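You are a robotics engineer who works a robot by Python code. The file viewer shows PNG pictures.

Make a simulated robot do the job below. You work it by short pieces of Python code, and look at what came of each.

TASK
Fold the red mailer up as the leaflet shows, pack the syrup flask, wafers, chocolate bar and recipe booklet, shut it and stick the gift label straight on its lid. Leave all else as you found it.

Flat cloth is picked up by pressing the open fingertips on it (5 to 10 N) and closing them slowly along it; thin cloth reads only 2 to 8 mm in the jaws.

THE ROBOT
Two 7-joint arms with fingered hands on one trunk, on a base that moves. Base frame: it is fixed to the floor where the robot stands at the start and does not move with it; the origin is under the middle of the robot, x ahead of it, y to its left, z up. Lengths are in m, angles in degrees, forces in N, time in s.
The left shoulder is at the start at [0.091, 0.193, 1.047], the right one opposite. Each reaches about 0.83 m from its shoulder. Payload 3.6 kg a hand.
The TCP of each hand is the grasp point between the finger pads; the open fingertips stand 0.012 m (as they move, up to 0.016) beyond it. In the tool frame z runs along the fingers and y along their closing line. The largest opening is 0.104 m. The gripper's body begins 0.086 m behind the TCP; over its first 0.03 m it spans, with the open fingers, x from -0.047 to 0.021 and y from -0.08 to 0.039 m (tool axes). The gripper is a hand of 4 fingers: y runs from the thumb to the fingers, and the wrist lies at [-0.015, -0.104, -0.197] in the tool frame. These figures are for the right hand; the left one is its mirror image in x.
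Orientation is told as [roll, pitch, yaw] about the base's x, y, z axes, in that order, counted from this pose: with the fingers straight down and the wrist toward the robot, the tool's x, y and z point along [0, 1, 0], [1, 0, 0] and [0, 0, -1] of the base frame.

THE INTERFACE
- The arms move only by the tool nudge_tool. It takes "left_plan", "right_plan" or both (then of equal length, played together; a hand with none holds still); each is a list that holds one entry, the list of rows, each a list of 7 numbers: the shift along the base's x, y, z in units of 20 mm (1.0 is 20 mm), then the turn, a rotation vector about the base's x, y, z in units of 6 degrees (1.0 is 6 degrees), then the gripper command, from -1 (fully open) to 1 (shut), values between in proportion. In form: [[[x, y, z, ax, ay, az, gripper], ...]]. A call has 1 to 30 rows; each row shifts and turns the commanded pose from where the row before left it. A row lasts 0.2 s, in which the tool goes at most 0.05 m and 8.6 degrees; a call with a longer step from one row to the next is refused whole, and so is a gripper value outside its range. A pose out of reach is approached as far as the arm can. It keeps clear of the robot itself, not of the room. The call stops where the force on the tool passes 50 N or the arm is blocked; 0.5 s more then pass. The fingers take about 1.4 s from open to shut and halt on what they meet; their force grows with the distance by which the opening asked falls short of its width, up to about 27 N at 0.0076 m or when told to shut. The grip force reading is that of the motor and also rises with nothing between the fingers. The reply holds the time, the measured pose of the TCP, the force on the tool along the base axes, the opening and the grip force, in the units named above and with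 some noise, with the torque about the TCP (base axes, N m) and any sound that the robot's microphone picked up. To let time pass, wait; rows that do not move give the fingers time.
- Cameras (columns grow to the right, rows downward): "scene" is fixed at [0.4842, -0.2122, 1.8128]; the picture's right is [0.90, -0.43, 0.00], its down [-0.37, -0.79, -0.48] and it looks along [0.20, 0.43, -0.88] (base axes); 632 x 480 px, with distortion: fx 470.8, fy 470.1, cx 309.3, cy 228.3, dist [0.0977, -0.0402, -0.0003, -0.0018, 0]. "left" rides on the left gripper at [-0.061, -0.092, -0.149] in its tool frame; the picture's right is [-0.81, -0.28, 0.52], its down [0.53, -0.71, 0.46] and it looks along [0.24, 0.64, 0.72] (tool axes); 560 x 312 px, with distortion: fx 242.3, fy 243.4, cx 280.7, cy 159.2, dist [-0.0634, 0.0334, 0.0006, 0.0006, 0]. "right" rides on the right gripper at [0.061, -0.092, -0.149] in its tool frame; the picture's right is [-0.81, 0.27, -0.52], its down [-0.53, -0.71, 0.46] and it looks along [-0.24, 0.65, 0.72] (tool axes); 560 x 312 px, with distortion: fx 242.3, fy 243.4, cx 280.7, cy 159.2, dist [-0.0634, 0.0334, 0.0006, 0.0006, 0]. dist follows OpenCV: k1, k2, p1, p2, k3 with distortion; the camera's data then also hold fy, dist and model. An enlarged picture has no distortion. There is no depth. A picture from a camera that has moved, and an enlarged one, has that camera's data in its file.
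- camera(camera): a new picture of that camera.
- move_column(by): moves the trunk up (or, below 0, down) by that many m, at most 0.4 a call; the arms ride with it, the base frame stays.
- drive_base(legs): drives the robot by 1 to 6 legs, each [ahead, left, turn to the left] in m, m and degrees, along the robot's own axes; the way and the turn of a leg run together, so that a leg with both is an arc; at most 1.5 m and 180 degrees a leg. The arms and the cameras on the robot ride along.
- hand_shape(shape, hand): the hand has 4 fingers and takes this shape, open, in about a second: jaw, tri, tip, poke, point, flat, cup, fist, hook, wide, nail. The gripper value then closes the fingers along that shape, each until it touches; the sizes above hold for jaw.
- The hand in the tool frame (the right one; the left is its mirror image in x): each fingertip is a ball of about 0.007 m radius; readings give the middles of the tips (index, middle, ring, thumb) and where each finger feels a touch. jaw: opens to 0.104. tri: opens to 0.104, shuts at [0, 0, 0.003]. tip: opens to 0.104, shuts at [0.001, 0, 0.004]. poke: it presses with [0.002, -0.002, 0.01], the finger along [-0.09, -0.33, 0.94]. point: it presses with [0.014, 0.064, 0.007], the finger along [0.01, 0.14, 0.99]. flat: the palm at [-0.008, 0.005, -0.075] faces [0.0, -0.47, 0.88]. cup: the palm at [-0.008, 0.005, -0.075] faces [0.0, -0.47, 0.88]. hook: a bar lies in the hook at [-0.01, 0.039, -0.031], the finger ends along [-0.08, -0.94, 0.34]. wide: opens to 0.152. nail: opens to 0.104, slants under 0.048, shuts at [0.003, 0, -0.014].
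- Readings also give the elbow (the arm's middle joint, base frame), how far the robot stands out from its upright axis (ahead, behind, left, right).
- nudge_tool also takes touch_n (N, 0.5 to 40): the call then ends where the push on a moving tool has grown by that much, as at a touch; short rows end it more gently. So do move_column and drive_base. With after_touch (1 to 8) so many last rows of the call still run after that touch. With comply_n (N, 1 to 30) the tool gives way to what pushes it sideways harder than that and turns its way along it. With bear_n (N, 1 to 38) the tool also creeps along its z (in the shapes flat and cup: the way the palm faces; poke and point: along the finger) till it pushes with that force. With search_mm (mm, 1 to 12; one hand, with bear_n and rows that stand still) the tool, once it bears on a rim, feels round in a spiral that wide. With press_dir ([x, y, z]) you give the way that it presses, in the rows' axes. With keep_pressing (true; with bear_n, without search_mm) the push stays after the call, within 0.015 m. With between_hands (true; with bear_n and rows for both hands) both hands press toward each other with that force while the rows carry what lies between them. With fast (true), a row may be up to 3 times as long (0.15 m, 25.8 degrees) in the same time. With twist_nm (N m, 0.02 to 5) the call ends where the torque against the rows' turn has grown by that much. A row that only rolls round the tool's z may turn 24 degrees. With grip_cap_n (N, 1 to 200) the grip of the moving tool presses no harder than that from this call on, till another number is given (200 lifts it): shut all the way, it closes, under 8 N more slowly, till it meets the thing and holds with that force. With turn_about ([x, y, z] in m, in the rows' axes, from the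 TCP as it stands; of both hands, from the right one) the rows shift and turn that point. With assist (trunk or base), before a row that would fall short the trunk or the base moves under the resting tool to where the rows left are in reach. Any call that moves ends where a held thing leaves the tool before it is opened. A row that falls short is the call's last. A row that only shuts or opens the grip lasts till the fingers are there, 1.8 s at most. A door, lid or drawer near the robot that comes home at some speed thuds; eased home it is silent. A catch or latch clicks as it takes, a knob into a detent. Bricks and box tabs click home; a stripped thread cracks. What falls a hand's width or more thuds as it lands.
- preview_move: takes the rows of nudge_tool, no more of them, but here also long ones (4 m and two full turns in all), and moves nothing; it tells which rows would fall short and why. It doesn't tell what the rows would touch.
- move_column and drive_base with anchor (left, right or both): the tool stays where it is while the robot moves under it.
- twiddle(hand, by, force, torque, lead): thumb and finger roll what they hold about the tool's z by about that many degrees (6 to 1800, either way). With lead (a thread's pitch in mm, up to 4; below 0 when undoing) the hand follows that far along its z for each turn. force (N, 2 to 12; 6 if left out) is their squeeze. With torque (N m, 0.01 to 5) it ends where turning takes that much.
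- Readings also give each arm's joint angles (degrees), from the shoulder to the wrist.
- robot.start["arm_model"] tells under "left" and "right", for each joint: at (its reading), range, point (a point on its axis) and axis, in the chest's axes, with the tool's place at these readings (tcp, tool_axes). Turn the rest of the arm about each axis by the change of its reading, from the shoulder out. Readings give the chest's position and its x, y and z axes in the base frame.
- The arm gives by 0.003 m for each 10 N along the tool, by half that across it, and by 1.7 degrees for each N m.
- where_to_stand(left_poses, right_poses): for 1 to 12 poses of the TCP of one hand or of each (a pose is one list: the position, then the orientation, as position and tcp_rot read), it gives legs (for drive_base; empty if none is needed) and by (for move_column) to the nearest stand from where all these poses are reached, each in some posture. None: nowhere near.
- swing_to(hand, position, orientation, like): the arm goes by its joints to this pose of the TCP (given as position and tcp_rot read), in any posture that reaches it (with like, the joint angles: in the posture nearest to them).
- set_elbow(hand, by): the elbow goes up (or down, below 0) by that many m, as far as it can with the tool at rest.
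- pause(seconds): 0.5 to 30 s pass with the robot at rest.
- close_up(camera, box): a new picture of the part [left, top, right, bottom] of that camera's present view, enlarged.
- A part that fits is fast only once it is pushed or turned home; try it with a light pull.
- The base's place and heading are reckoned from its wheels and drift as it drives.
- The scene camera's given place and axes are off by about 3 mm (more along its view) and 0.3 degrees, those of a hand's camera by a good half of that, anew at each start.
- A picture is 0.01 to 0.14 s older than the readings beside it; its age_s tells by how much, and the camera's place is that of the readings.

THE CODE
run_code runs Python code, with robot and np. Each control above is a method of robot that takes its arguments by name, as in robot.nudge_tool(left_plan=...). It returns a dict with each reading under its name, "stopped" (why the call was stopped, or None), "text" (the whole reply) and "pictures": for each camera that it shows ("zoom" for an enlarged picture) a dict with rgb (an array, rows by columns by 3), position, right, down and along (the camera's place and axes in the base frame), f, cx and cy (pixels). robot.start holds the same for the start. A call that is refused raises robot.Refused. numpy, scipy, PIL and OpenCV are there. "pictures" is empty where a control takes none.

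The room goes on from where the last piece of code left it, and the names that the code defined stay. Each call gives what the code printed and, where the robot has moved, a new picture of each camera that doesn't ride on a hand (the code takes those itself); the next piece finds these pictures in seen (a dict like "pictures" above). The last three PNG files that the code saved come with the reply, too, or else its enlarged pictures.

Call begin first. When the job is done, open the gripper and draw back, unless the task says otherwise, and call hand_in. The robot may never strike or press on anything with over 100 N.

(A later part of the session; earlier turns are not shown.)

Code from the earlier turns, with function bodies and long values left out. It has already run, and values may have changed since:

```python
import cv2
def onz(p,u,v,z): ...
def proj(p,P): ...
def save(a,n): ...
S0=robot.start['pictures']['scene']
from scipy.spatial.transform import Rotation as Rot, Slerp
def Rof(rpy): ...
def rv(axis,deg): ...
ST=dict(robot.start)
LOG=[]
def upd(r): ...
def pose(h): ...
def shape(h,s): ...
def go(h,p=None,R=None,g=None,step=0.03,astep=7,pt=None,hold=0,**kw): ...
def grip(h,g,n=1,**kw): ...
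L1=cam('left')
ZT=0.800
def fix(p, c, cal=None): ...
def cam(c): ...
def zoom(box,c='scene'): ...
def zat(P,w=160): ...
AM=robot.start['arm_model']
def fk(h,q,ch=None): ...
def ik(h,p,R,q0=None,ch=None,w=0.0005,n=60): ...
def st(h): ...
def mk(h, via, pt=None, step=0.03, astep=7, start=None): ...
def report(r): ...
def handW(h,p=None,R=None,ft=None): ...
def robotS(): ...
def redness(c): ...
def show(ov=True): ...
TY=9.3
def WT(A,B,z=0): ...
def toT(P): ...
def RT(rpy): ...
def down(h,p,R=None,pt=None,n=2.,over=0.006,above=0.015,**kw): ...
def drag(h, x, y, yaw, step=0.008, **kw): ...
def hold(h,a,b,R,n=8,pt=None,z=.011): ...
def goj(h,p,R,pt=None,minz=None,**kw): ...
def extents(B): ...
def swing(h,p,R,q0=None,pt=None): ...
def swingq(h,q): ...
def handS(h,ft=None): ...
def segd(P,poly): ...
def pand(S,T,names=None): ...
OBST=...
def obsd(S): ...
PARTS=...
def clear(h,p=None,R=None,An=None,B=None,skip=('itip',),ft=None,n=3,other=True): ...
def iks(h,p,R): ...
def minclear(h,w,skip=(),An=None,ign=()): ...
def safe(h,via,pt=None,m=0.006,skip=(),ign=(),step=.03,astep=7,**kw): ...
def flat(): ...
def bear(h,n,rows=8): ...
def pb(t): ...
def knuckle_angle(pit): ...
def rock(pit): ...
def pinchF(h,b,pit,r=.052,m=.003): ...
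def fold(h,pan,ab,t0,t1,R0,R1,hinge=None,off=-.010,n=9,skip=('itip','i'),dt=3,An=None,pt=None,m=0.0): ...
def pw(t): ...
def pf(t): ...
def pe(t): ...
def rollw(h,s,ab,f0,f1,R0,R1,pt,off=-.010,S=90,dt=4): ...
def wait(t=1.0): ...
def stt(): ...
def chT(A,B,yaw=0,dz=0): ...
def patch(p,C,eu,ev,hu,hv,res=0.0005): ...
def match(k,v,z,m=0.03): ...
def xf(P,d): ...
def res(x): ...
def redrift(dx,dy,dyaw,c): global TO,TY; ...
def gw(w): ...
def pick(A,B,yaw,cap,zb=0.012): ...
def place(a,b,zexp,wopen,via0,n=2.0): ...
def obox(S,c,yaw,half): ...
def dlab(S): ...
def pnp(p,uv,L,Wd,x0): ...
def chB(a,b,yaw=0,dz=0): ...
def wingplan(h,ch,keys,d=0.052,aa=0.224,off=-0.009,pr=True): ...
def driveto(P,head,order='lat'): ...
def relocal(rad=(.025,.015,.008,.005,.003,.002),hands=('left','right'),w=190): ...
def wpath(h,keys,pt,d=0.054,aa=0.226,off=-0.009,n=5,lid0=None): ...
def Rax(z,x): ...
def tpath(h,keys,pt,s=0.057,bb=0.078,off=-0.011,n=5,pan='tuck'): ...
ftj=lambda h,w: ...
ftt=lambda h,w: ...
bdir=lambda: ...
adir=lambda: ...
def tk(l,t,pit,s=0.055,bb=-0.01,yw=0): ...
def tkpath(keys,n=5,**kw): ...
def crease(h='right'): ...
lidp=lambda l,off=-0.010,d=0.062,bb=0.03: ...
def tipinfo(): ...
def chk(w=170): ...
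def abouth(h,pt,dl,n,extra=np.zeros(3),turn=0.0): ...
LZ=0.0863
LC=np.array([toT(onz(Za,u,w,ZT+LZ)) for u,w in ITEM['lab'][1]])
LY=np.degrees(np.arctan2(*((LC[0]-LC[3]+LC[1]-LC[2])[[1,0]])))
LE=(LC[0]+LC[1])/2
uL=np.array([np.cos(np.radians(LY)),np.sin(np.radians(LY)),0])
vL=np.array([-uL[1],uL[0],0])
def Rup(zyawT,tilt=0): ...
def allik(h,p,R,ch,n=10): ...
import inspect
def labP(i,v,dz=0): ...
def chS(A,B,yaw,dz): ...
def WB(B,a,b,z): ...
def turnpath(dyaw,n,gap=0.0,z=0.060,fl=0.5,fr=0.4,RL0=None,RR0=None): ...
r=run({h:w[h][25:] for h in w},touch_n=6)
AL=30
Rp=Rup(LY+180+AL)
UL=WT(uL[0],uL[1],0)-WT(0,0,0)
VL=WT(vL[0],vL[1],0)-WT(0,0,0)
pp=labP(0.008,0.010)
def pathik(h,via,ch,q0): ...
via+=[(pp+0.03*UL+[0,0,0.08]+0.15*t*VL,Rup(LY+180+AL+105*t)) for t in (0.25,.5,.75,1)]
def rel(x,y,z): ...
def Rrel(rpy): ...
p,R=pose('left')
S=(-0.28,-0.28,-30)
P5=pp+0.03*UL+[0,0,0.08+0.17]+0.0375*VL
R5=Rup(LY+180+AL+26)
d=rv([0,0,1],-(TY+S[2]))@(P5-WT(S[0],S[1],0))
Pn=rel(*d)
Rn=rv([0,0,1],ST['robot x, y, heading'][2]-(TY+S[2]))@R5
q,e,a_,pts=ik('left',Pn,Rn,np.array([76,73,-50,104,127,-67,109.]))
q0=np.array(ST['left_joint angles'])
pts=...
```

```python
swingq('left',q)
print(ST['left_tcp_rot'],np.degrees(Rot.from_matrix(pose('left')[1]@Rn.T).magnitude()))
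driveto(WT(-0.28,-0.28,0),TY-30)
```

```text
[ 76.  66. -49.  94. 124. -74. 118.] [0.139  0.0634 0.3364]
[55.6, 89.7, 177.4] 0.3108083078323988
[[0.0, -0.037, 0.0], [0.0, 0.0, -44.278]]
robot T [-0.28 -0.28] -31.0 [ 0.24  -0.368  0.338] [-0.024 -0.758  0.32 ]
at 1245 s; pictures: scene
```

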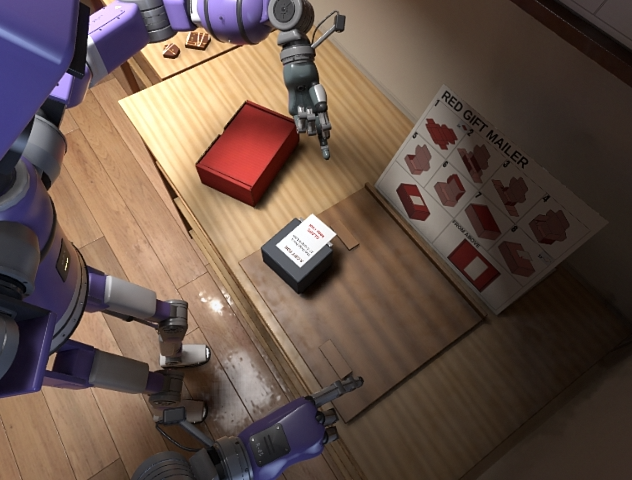

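```python
r=upd(robot.move_column(by=-0.115,touch_n=10));report(r)
print(toT(pose('left')[0]),toT(pose('right')[0]),ST['chest position'],ST['trunk travel left (down, up)'])
for s_ in ('tip','tri'):
    shape('left',s_)
    for wd in (0.03,0.016,0.006):
        grip('left',gw(wd),2);print(s_,wd,ST['left_grip_width'],ST['left_fingertips'])
    grip('left',1,2,grip_cap_n=10);print(s_,'shut',ST['left_grip_width'],ST['left_fingertips'],ST['left_gripper_force'],ST.get('left_touch'))
    globals()['Z_'+s_]=cam('left')
save(np.vstack([cv2.resize(Z_tip['rgb'],None,fx=2,fy=2),cv2.resize(Z_tri['rgb'],None,fx=2,fy=2)]),'a.png')
z=zat(pose('left')[0],110);save(z['rgb'],'b.png')
```

```text
[ 0.2398 -0.369   0.222 ] [-0.0254 -0.7576  0.2054] [0.2707, 0.2614, 1.1447] [-0.367, 0.169]
tip 0.03 0.0296 [[0.0001, 0.0214, 0.0028], [0.0078, -0.0034, -0.0466], [0.0257, -0.007, -0.0559], [0.0003, -0.0221, 0.0039]]
tip 0.016 0.0133 [[0.0007, 0.0149, 0.0042], [0.0092, -0.0039, -0.0466], [0.0252, -0.0072, -0.0549], [0.0004, -0.016, 0.0026]]
tip 0.006 0.0069 [[-0.0017, 0.0104, 0.0034], [0.0092, -0.0039, -0.0466], [0.0252, -0.007, -0.0561], [-0.0009, -0.0101, 0.0032]]
tip shut 0.0002 [[-0.0017, 0.0036, 0.0035], [0.0091, -0.0031, -0.051], [0.0252, -0.0079, -0.059], [0.0005, -0.005, 0.0031]] 10.3 [[-0.0182, 0.0684, 0.0057], None, None, None]
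tri 0.03 0.0287 [[-0.0084, 0.0218, 0.0042], [0.0091, 0.0211, 0.0039], [0.0247, -0.0067, -0.0547], [0.0001, -0.0233, 0.0028]]
tri 0.016 0.0136 [[-0.0074, 0.0151, 0.0038], [0.0092, 0.0148, 0.0044], [0.0247, -0.0067, -0.0547], [0.0003, -0.0153, 0.0032]]
tri 0.006 0.0044 [[-0.0086, 0.0097, 0.0045], [0.0087, 0.0101, 0.0044], [0.0247, -0.0067, -0.0547], [-0.0007, -0.0106, 0.0034]]
tri shut 0.0001 [[-0.009, 0.0043, 0.0038], [0.0102, 0.0032, 0.0023], [0.0247, -0.007, -0.0597], [-0.0001, -0.0026, 0.002]] 10.5 [[-0.0182, 0.0684, 0.0057], None, None, None]
at 1267 s; pictures: scene, a.png, b.png
```

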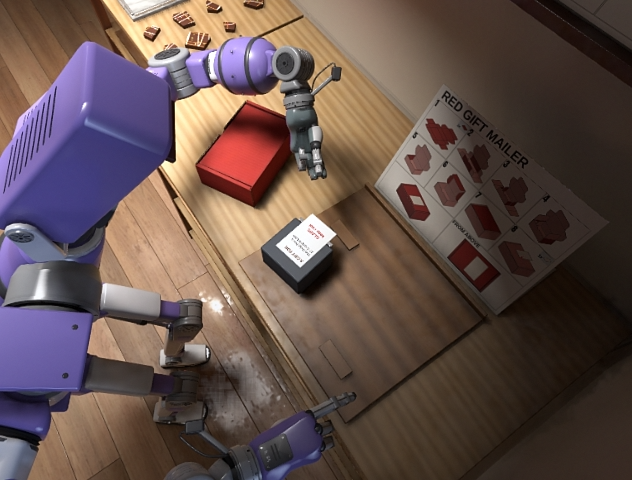

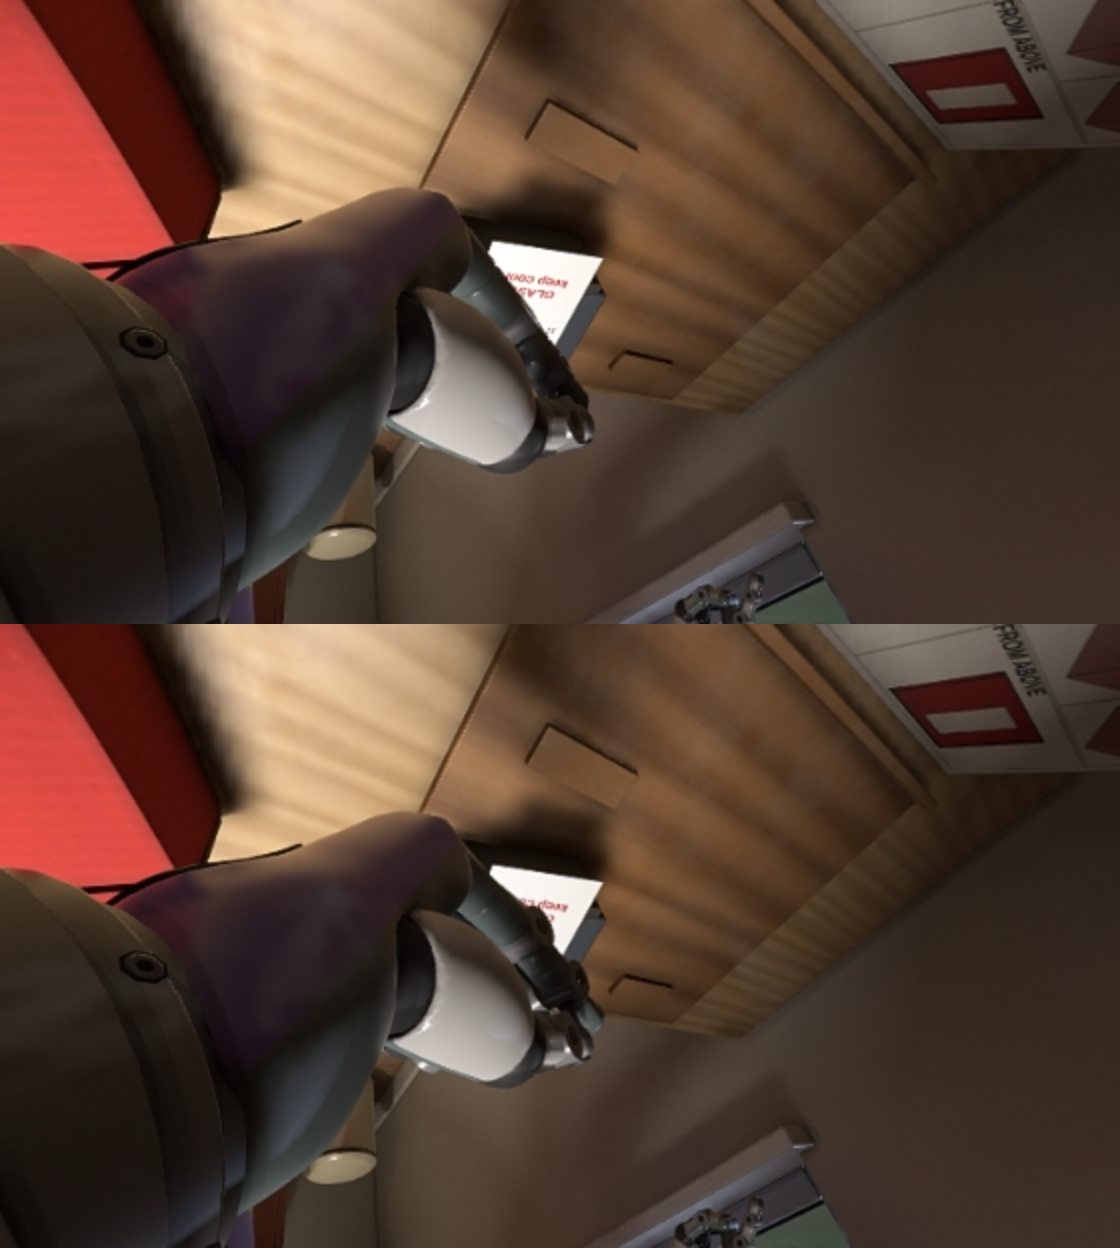

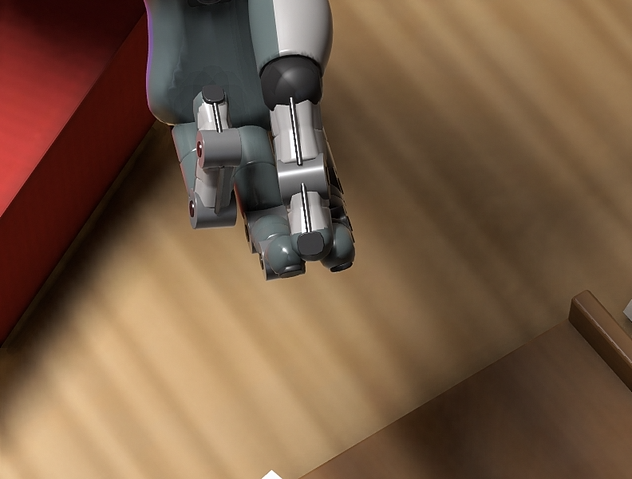

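```python
AL=26
Rp=Rup(LY+180+AL)
grip('left',gw(0.022),2,grip_cap_n=200)
pp=labP(0.007,0.014)
safe('left',[(pp+0.035*UL+[0,0,0.10],Rp),(pp+0.035*UL+[0,0,0.055],Rp)],m=0.01)
wait(0.5)
L1=cam('left')
def labov(p,C=None,s=2):
    C=[WT(c[0],c[1],LZ) for c in LC] if C is None else C
    im=cv2.resize(p['rgb'],None,fx=s,fy=s,interpolation=cv2.INTER_CUBIC)
    for c in C:
        u=(proj(p,np.array(c))+0.5)*s-0.5;cv2.drawMarker(im,(int(round(u[0])),int(round(u[1]))),(0,255,255),cv2.MARKER_CROSS,11,1)
    return im
save(labov(L1),'a.png');print(np.round(ST['left_joint angles']))
z=zat(WT(0.2,-0.41,0.09),130);save(labov(z,s=1),'b.png')
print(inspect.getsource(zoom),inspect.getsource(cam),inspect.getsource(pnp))
```

```text
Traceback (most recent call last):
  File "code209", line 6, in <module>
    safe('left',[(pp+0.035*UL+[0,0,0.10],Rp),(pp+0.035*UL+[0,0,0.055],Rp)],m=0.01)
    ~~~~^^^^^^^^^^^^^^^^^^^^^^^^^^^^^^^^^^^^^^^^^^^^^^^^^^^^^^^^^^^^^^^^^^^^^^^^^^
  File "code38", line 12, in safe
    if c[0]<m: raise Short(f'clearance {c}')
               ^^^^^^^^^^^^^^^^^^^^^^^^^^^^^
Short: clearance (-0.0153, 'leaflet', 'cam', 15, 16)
at 1268 s; pictures: scene
```

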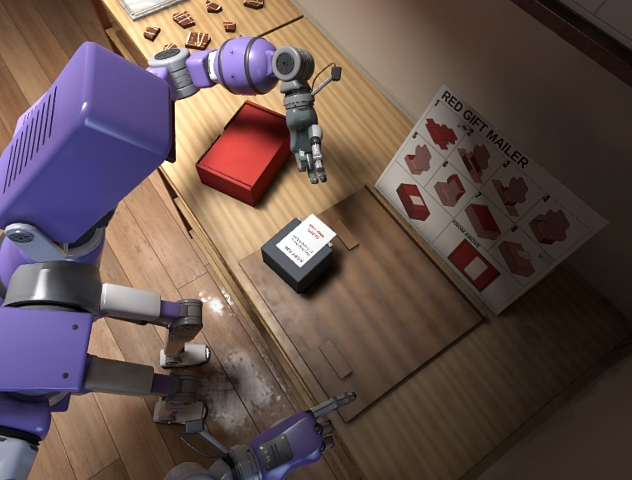

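```python
s=fix(S0,'scene')
b0=onz(s,377,183,ZT+0.003);b1=onz(s,497,314,ZT+0.003);e=(b1-b0)/np.linalg.norm(b1-b0)
def topc(u,v,b):
    d=onz(s,u,v,ZT)-s['position'];t=((b-s['position'])@e)/(d@e);return s['position']+t*d
t0=topc(445,85,b0);t1=topc(608,222,b1)
print(toT(b0),toT(b1),toT(t0),toT(t1))
```

```text
[ 0.4362 -0.3498  0.003 ] [ 0.4375 -0.77    0.003 ] [ 0.5795 -0.3494  0.2566] [ 0.5387 -0.7697  0.3125]
at 1268 s; pictures: none, as the robot has not moved
```

```python
OBST['leaflet']=((0.43,0.66),(-0.8,-0.34),(0,0.12));OBST['leaflet2']=((0.472,0.66),(-0.8,-0.34),(0,0.33))
safe('left',[(pp+0.035*UL+[0,0,0.10],Rp),(pp+0.035*UL+[0,0,0.055],Rp)],m=0.01)
wait(0.5)
L1=cam('left')
def labov(p,C=None,s=2):
    C=[WT(c[0],c[1],LZ) for c in LC] if C is None else C
    im=cv2.resize(p['rgb'],None,fx=s,fy=s,interpolation=cv2.INTER_CUBIC)
    for c in C:
        u=(proj(p,np.array(c))+0.5)*s-0.5;cv2.drawMarker(im,(int(round(u[0])),int(round(u[1]))),(0,255,255),cv2.MARKER_CROSS,11,1)
    return im
save(labov(L1),'a.png');print(np.round(ST['left_joint angles']))
z=zat(WT(0.2,-0.41,0.09),130);save(labov(z,s=1),'b.png')
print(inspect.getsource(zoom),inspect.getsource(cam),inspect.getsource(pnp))
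```

```text
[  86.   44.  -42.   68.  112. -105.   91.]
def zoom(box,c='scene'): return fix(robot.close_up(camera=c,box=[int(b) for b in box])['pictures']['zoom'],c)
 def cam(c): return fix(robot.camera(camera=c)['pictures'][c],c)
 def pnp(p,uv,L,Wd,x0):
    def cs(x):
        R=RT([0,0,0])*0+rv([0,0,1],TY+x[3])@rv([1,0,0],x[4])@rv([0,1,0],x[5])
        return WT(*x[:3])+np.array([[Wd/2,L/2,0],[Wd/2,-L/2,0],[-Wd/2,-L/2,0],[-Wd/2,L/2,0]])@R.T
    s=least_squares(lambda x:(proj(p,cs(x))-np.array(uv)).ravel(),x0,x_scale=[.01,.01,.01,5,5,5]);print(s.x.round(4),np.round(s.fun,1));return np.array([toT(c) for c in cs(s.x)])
at 1271 s; pictures: scene, a.png, b.png
```

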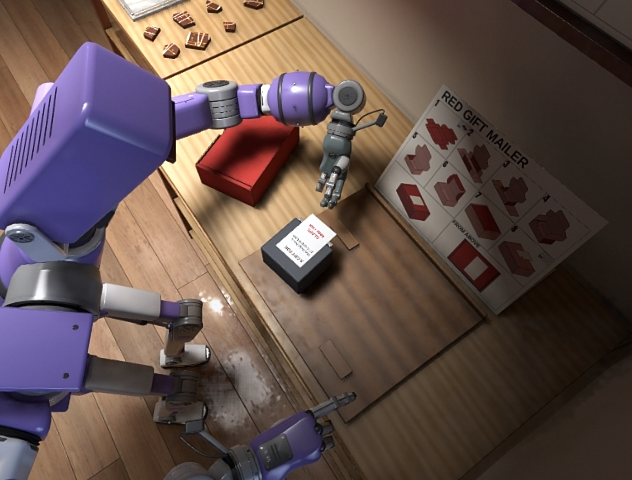

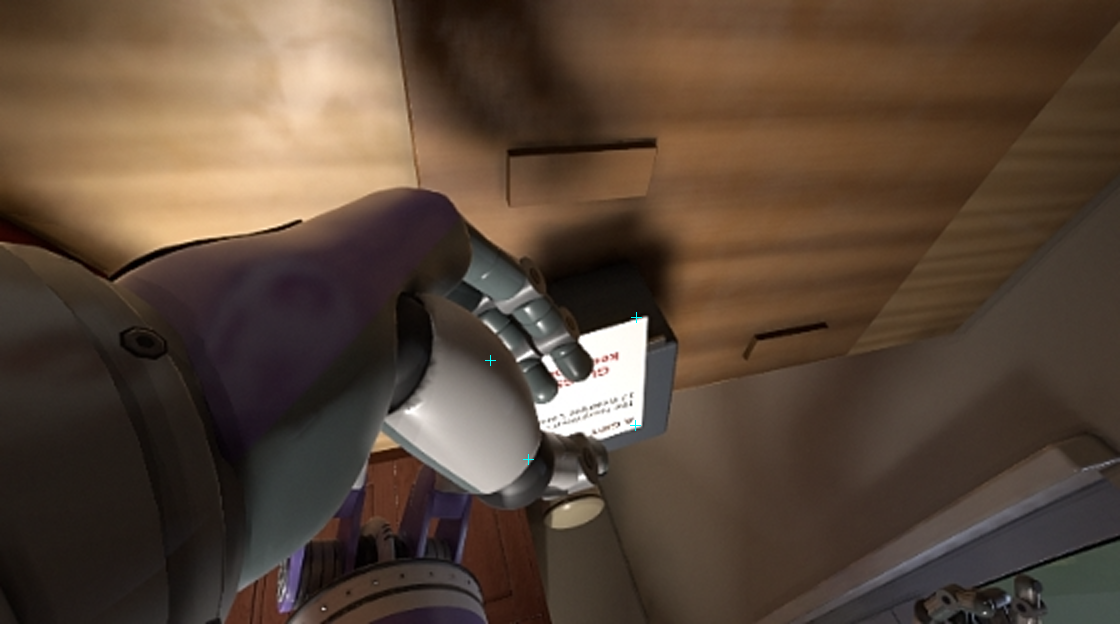

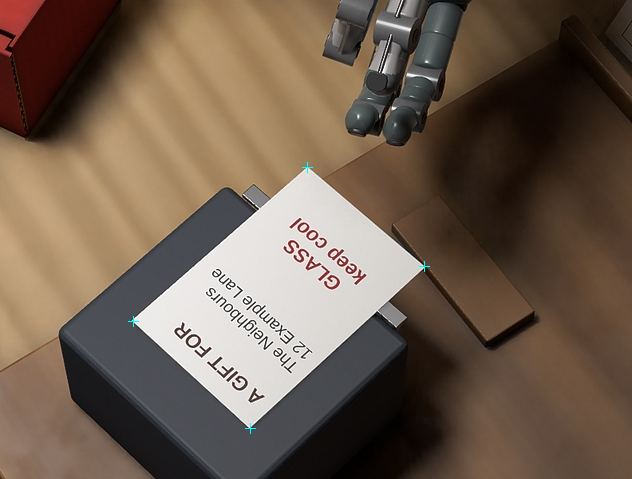

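```python
Lz=zoom([250,130,370,230],'left');save(labov(Lz,s=2),'a.png');print(Lz['rgb'].shape)
for (u,v),c in (((648,316),LC[1]),((641,427),LC[2])):
    print(toT(onz(L1,(u+.5)/2-.5,(v+.5)/2-.5,ZT+LZ)).round(4),c)
p,R=pose('left');ft=np.array(ST['left_fingertips'])@R.T+p
for i,(u,v) in enumerate(((400,124),(363,118))):
    print(toT(ft[i]).round(4),toT(onz(z,u,v,ft[i][2])).round(4),proj(z,ft[i]))
```

```text
(312, 560, 3)
[ 0.2325 -0.4519  0.0863] [ 0.2335 -0.4451  0.0863]
[ 0.1177 -0.4732  0.0863] [ 0.1224 -0.4676  0.0863]
[ 0.252  -0.3984  0.1226] [ 0.2547 -0.3939  0.1226] [400.9625 133.8878]
[ 0.242  -0.3845  0.1226] [ 0.2426 -0.3817  0.1226] [365.5453 122.927 ]
at 1271 s; pictures: a.png
```

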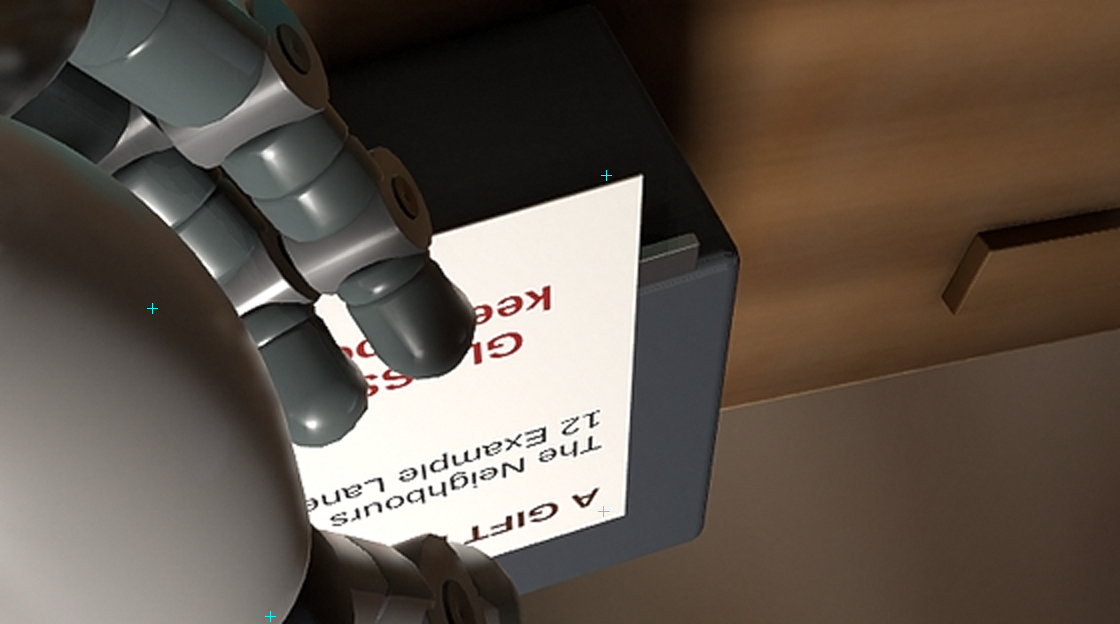

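```python
uvA=[(643+.5)/2-.5,(175+.5)/2-.5]; print(toT(onz(Lz,*uvA,ZT+LZ)).round(4), toT(onz(Lz,626/2,517/2,ZT+LZ)).round(4))
d=WT(-0.0012,-0.006,0)-WT(0,0,0); redrift(d[0],d[1],0,[0,0])
pp=labP(0.007,0.014)
safe('left',[(pp+0.032*UL+[0,0,0.055],Rp),(pp+0.032*UL,Rp)],m=0.004,step=0.012)
wait(0.5)
Lz2=zoom([240,150,380,228],'left');save(labov(Lz2,s=2),'a.png')
z=zat(WT(0.22,-0.40,0.09),106);save(labov(z,s=1),'b.png');print(np.round(ST['left_joint angles']))
```

```text
[ 0.232  -0.452   0.0863] [ 0.117  -0.4744  0.0863]
Traceback (most recent call last):
  File "code213", line 5, in <module>
    safe('left',[(pp+0.032*UL+[0,0,0.055],Rp),(pp+0.032*UL,Rp)],m=0.004,step=0.012)
    ~~~~^^^^^^^^^^^^^^^^^^^^^^^^^^^^^^^^^^^^^^^^^^^^^^^^^^^^^^^^^^^^^^^^^^^^^^^^^^^
  File "code38", line 12, in safe
    if c[0]<m: raise Short(f'clearance {c}')
               ^^^^^^^^^^^^^^^^^^^^^^^^^^^^^
Short: clearance (-0.0036, 'label', 'mtip', 6, 8)
at 1271 s; pictures: none, as the robot has not moved
```

```python
def dlab(S): 
    return np.minimum.reduce([obox(S,(0.1706,-0.4194,LZ),11.4,[0.0567,0.0378,0.0005]),obox(S,(0.143,-0.424,0.042),11.2,[0.056,0.06,0.043]),obox(S,(0.198,-0.414,0.080),11.2,[0.005,0.051,0.005])])
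via=[(pp+0.032*UL+[0,0,0.055],Rp),(pp+0.032*UL,Rp)]
print(min(dlab(handW('left',p_,R_)).min() for p_,R_,_ in mk('left',via,step=0.004)))
safe('left',via,m=0.004,step=0.012,ign=('label',),touch_n=3)
wait(0.5)
Lz2=zoom([240,150,380,228],'left');save(labov(Lz2,s=2),'a.png')
z=zat(WT(0.22,-0.40,0.09),106);save(labov(z,s=1),'b.png');print(np.round(ST['left_joint angles']))
```

```text
0.010560827218718642
[  81.   42.  -42.   64.  110. -102.   84.]
at 1274 s; pictures: scene, a.png, b.png
```

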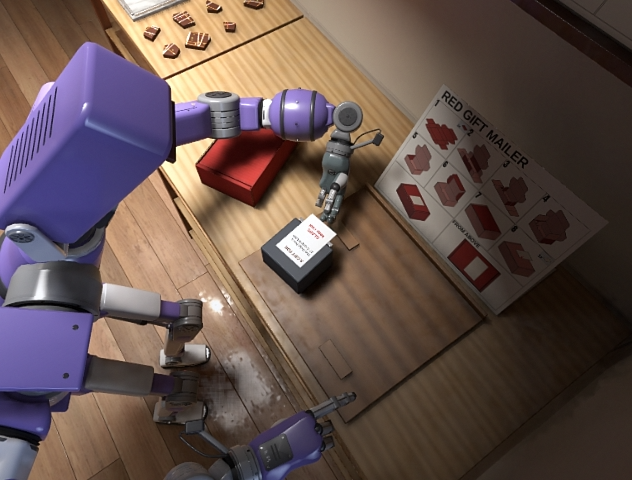

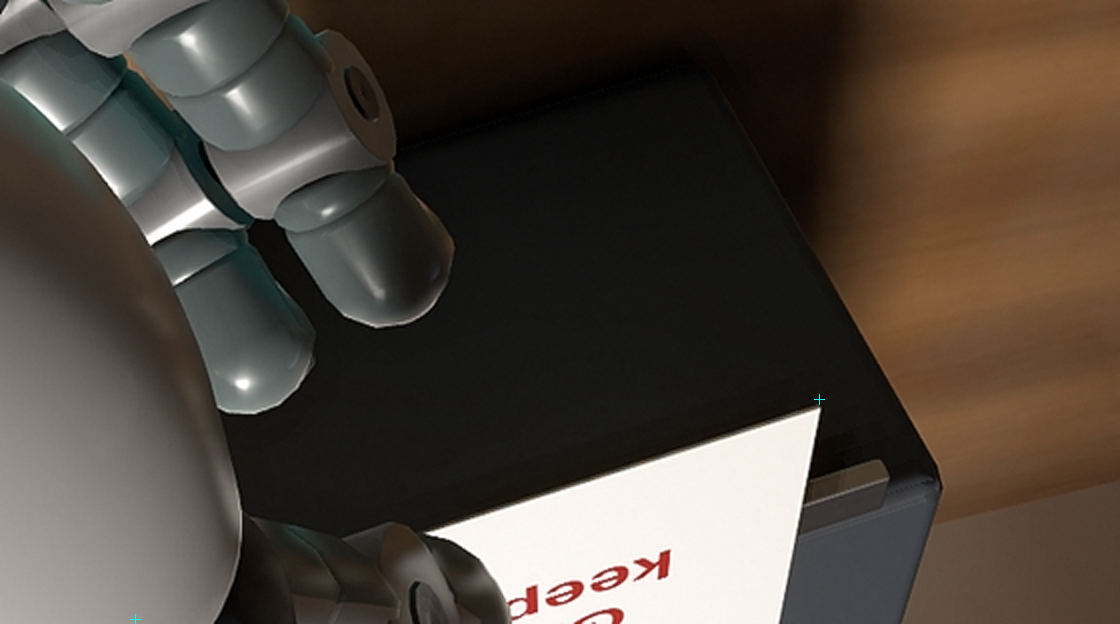

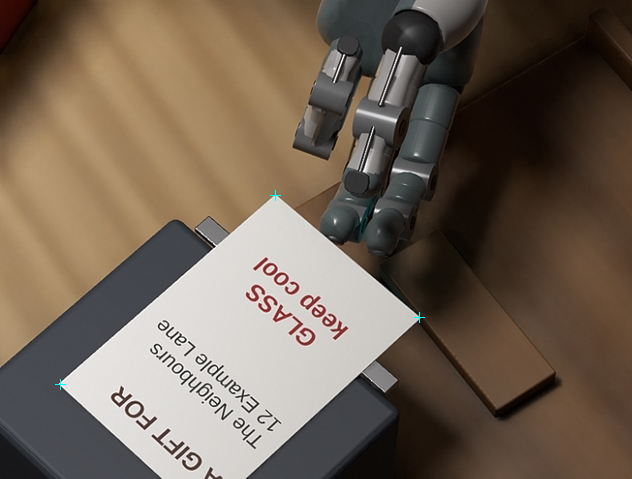

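```python
h2=lambda u,v:((u+.5)/2-.5,(v+.5)/2-.5)
def tri2(obs):
    A=np.zeros((3,3));b=np.zeros(3)
    for p,(u,v) in obs:
        d=onz(p,u,v,p['position'][2]-0.1)-p['position'];d/=np.linalg.norm(d);M=np.eye(3)-np.outer(d,d);A+=M;b+=M@p['position']
    return np.linalg.solve(A,b)
print(toT(tri2([(Lz,h2(643,175)),(Lz2,h2(821,407))])).round(4),toT(tri2([(z,(419,318)),(Lz2,h2(821,407))])).round(4),LC[1])
print(toT(onz(Lz2,*h2(821,407),ZT+LZ)))
for u,v in((884,460),(889,476)): print('bar',toT(onz(Lz2,*h2(u,v),ZT+0.085)))
for u,v in((397,379),(385,393),(208,216),(194,229)): 
    P=toT(onz(z,u,v,ZT+0.085));print('bar',P,(np.array(LE)-P)@np.array(uL))
S_=handW('left',pp,Rp);dd=dlab(S_)
for n in ('itip','mtip','rtip','ttip','r','m','i','th'): print(n,round(min(dd[i] for i,x in enumerate(PARTS) if x==n)*1e3,1),end='; ')
print(ST['left_fingertips'])
```

```text
[ 0.2351 -0.4444  0.0881] [ 0.2329 -0.4455  0.0869] [ 0.2335 -0.4451  0.0863]
[ 0.2317 -0.446   0.0863]
bar [ 0.2138 -0.4602  0.085 ]
bar [ 0.2095 -0.4623  0.085 ]
bar [ 0.2121 -0.461   0.085 ] 0.024188927925598465
bar [ 0.2051 -0.4632  0.085 ] 0.03148878857695171
bar [ 0.1929 -0.3641  0.085 ] 0.02376634101255154
bar [ 0.1854 -0.3659  0.085 ] 0.03152214440561597
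itip 10.2; mtip 4.4; rtip 20.8; ttip 10.8; r 17.2; m 23.8; i 27.0; th 28.2; [[-0.0086, 0.0182, 0.0039], [0.0085, 0.0182, 0.0035], [0.0248, -0.0079, -0.056], [-0.0006, -0.0193, 0.0026]]
at 1274 s; pictures: none, as the robot has not moved
```

```python
pp=labP(0.007,0.014,0.0002)
go('left',pp,Rp,step=0.004,touch_n=2); st('left')
Lz3=zoom([240,150,380,228],'left');save(labov(Lz3,s=2),'a.png')
z=zat(WT(0.22,-0.40,0.09),106);save(labov(z,s=1),'b.png')
```

```text
L tip [ 0.2671 -0.1283  0.0677] rB [ 21.  90. 120.] F_B [-0.13 -0.66  0.1 ] q [ 76.  44. -42.  75. 110. -97.  90.] touch None
at 1276 s; pictures: scene, a.png, b.png
```

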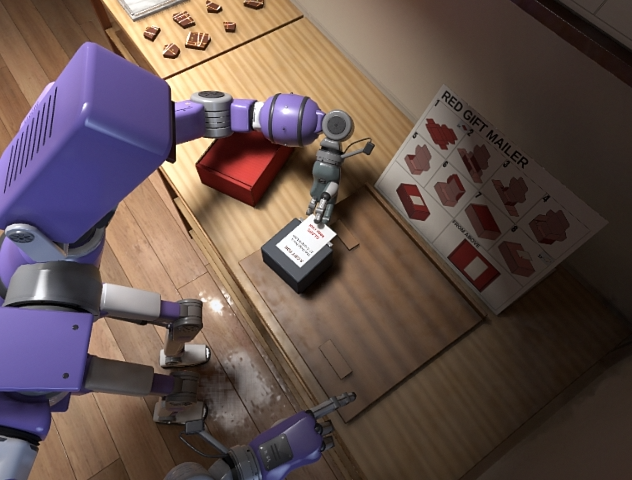

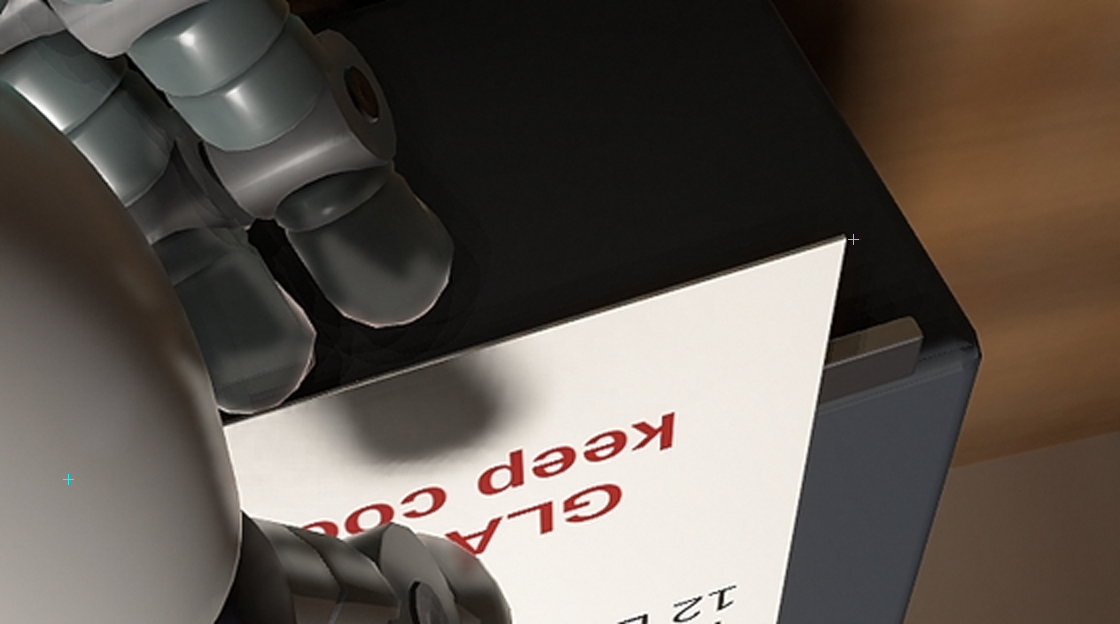

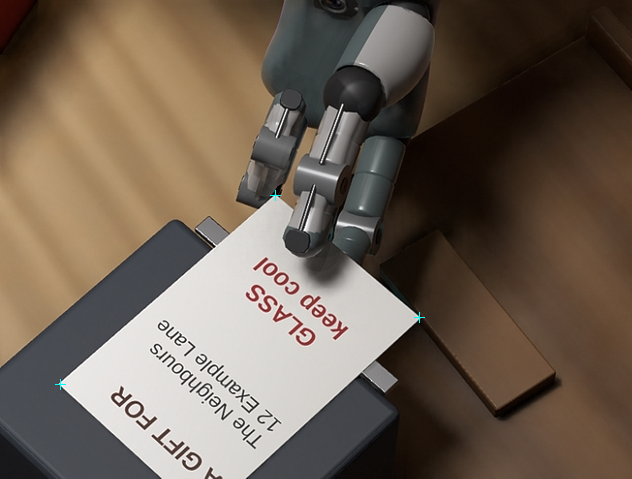

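```python
def lst(h='left'):
    print('T',toT(pose(h)[0]).round(4),'w',ST[h+'_grip_width'],'gf',ST[h+'_gripper_force'],'F_T',(rv([0,0,1],-TY)@np.array(ST[h+'_wrist_force'])).round(2),'tips',ST[h+'_fingertips'],'touch',LOG[-1].get(h+'_touch'))
grip('left',gw(0.007),2,grip_cap_n=7);lst()
r=grip('left',1,3,grip_cap_n=7);lst();print(r['text'][-600:])
Lz4=zoom([240,150,380,228],'left');save(labov(Lz4,s=2),'a.png')
z=zat(WT(0.2,-0.41,0.09),106);save(labov(z,s=1),'b.png')
```

```text
T [ 0.2154 -0.3972  0.086 ] w 0.0048 gf 0.0 F_T [-1.19 -0.4   0.9 ] tips [[-0.0087, 0.0106, 0.0042], [0.009, 0.0099, 0.0038], [0.0248, -0.0079, -0.056], [0.0003, -0.0109, 0.0036]] touch None
T [ 0.215  -0.3973  0.0861] w 0.0 gf 6.9 F_T [-0.37 -0.95  1.  ] tips [[-0.0092, 0.0043, 0.0037], [0.0084, 0.0045, 0.0035], [0.0252, -0.0072, -0.0621], [-0.0009, -0.0073, 0.0022]] touch [[-0.0092, -0.0005, 0.0043], [0.0083, 0.0001, 0.0049], None, [0.0, -0.001, 0.0031]]
_gripper_force: 0.1
right_shape: point
right_fingertips: [[0.0142, 0.063, 0.0003], [-0.0102, -0.0067, -0.057], [-0.0249, -0.0106, -0.0628], [0.0182, 0.0314, -0.0271]]
right_joint angles: [92.3, 103.8, -71.6, 138.2, 24.9, -16.5, 66.6]
right_elbow: [0.0728, -0.201, 1.1631]
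left joints allow a turn about the tool's z of: [150.0, -40.0]
trunk travel left (down, up): [-0.367, 0.169]
robot x, y, heading: [0.2155, 0.2836, -21.0]
stands out: [0.625, 0.269, 0.472, 0.57]
chest position: [0.2688, 0.2614, 1.1441]
chest axes: [[0.8033, -0.3085, -0.5095], [0.3586, 0.9335, 0.0001], [0.4756, -0.1828, 0.8605]]
at 1279 s; pictures: scene, a.png, b.png
```

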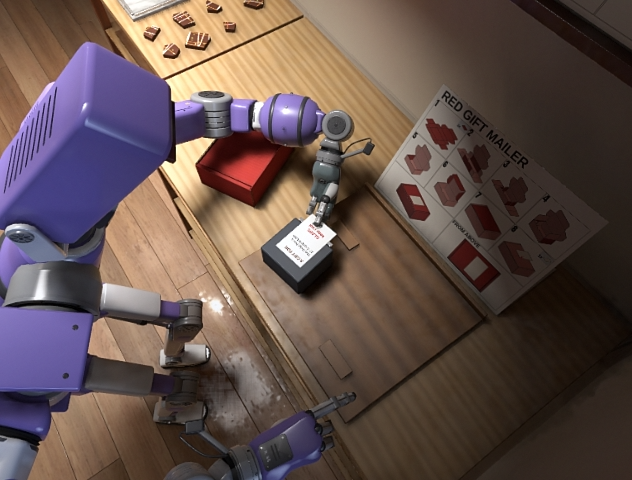

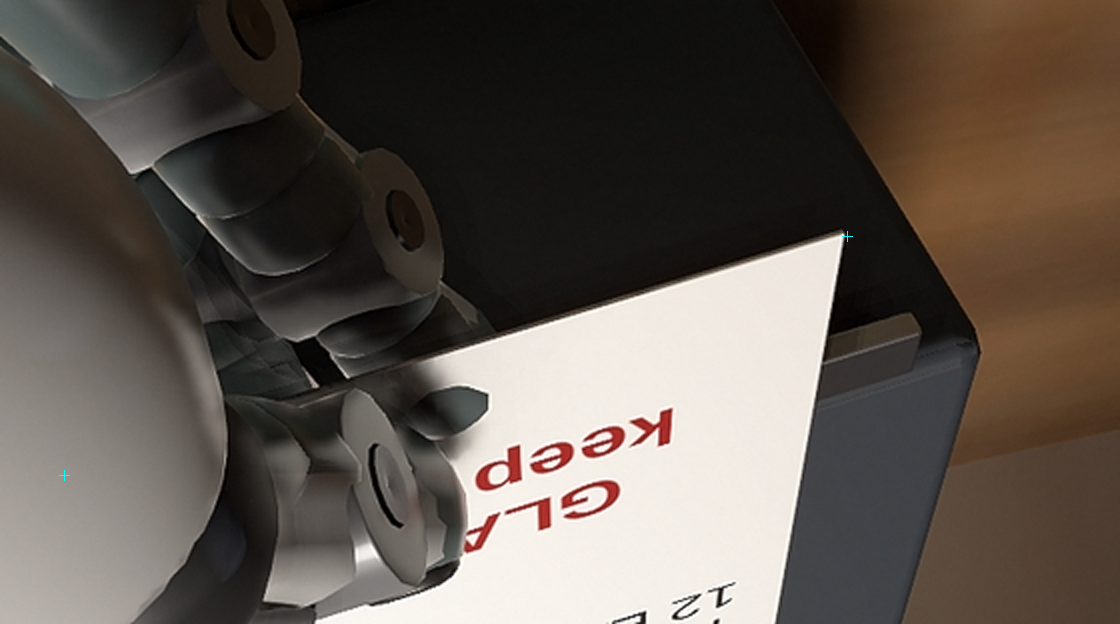

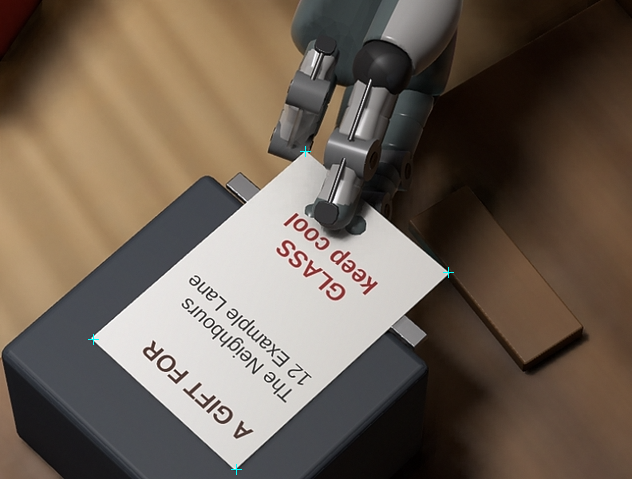

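```python
for k in range(3):
    go('left',pp+(k+1)*(0.004*UL+[0,0,0.001]),Rp,step=0.002,touch_n=6);lst()
Lz4=zoom([200,130,420,252],'left');save(labov(Lz4,s=2),'a.png')
z=zat(WT(0.2,-0.41,0.09),106);save(labov(z,s=1),'b.png')
```

```text
T [ 0.2215 -0.3948  0.0878] w 0.0 gf 7.0 F_T [0.51 0.01 0.8 ] tips [[-0.0092, 0.0043, 0.0037], [0.0084, 0.0045, 0.0035], [0.0256, -0.0051, -0.0656], [-0.0009, -0.0073, 0.0022]] touch [[-0.0091, -0.0009, 0.0039], [0.0079, 0.0005, 0.0028], None, [0.0, -0.0011, 0.0038]]
T [ 0.2218 -0.3936  0.0884] w 0.0 gf 6.6 F_T [-0.3   0.05  0.6 ] tips [[-0.0092, 0.0043, 0.0037], [0.0084, 0.0045, 0.0035], [0.0256, -0.0051, -0.0656], [-0.0009, -0.0073, 0.0022]] touch [[-0.0089, -0.0015, 0.0038], [0.0077, -0.0001, 0.0032], None, [-0.0002, -0.0012, 0.0036]]
T [ 0.2296 -0.3957  0.0893] w 0.0 gf 7.2 F_T [-0.26  0.25  0.7 ] tips [[-0.0092, 0.0043, 0.0037], [0.0084, 0.0045, 0.0035], [0.0256, -0.0051, -0.0656], [-0.0009, -0.0073, 0.0022]] touch [[-0.009, -0.0011, 0.0039], [0.008, 0.0007, 0.0029], None, [0.0004, -0.0012, 0.0031]]
at 1282 s; pictures: scene, a.png, b.png
```

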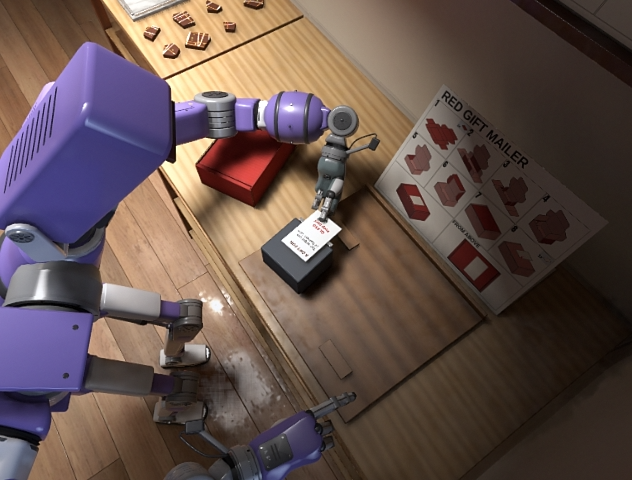

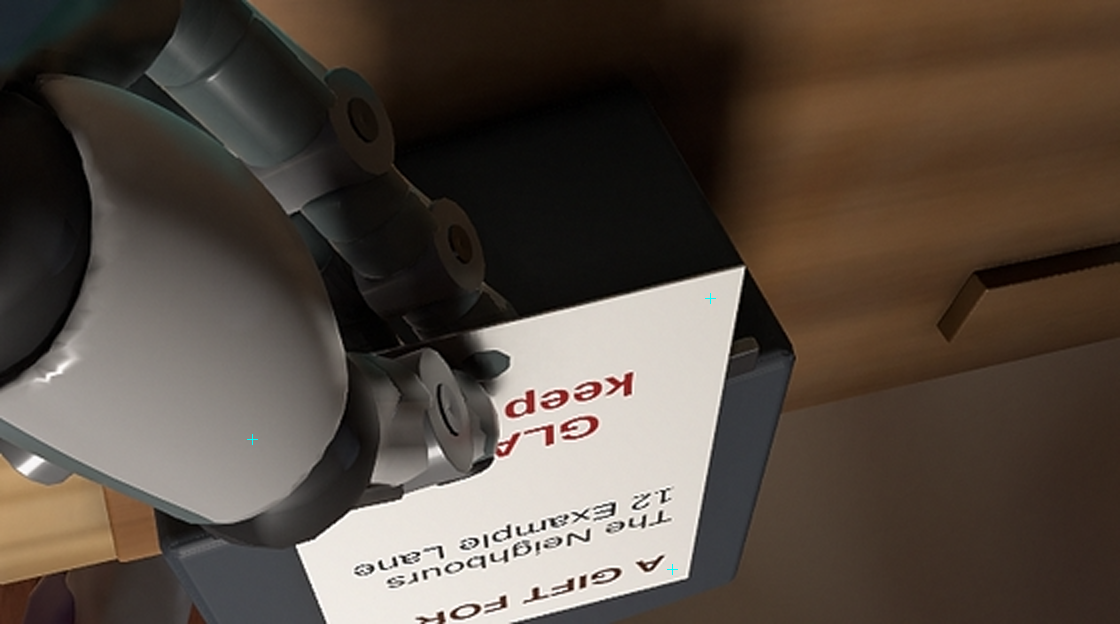

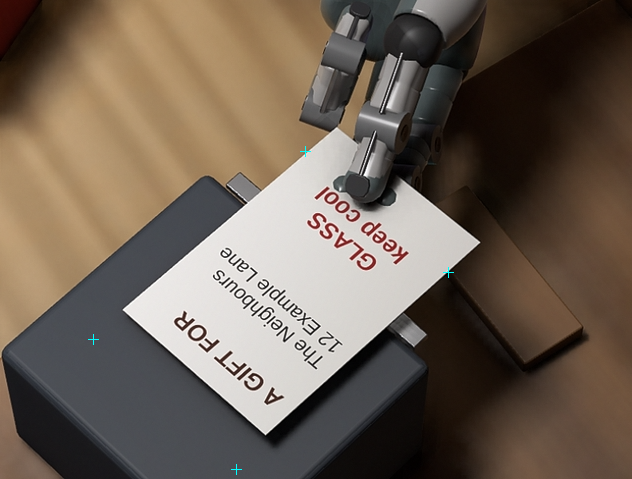

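```python
go('left',pp+0.025*UL+[0,0,0.02],Rp,step=0.005,touch_n=5)
go('left',pp+0.025*UL+[0,0,0.07],Rp,step=0.01);lst()
Lz5=zoom([200,130,420,290],'left');save(cv2.resize(Lz5['rgb'],None,fx=2,fy=2,interpolation=cv2.INTER_CUBIC),'a.png')
z=zat(WT(0.2,-0.41,0.15),110);save(cv2.resize(z['rgb'],None,fx=2,fy=2,interpolation=cv2.INTER_CUBIC),'b.png')
```

```text
T [ 0.2409 -0.3914  0.1586] w 0.0 gf 6.7 F_T [-0.02 -0.1   1.  ] tips [[-0.0092, 0.0043, 0.0037], [0.009, 0.0064, 0.0044], [0.0249, -0.0029, -0.0667], [0.0006, -0.0075, 0.0019]] touch [[-0.0081, -0.0019, 0.0041], [0.0099, -0.0004, 0.003], None, [-0.0015, -0.002, 0.0034]]
at 1285 s; pictures: scene, a.png, b.png
```

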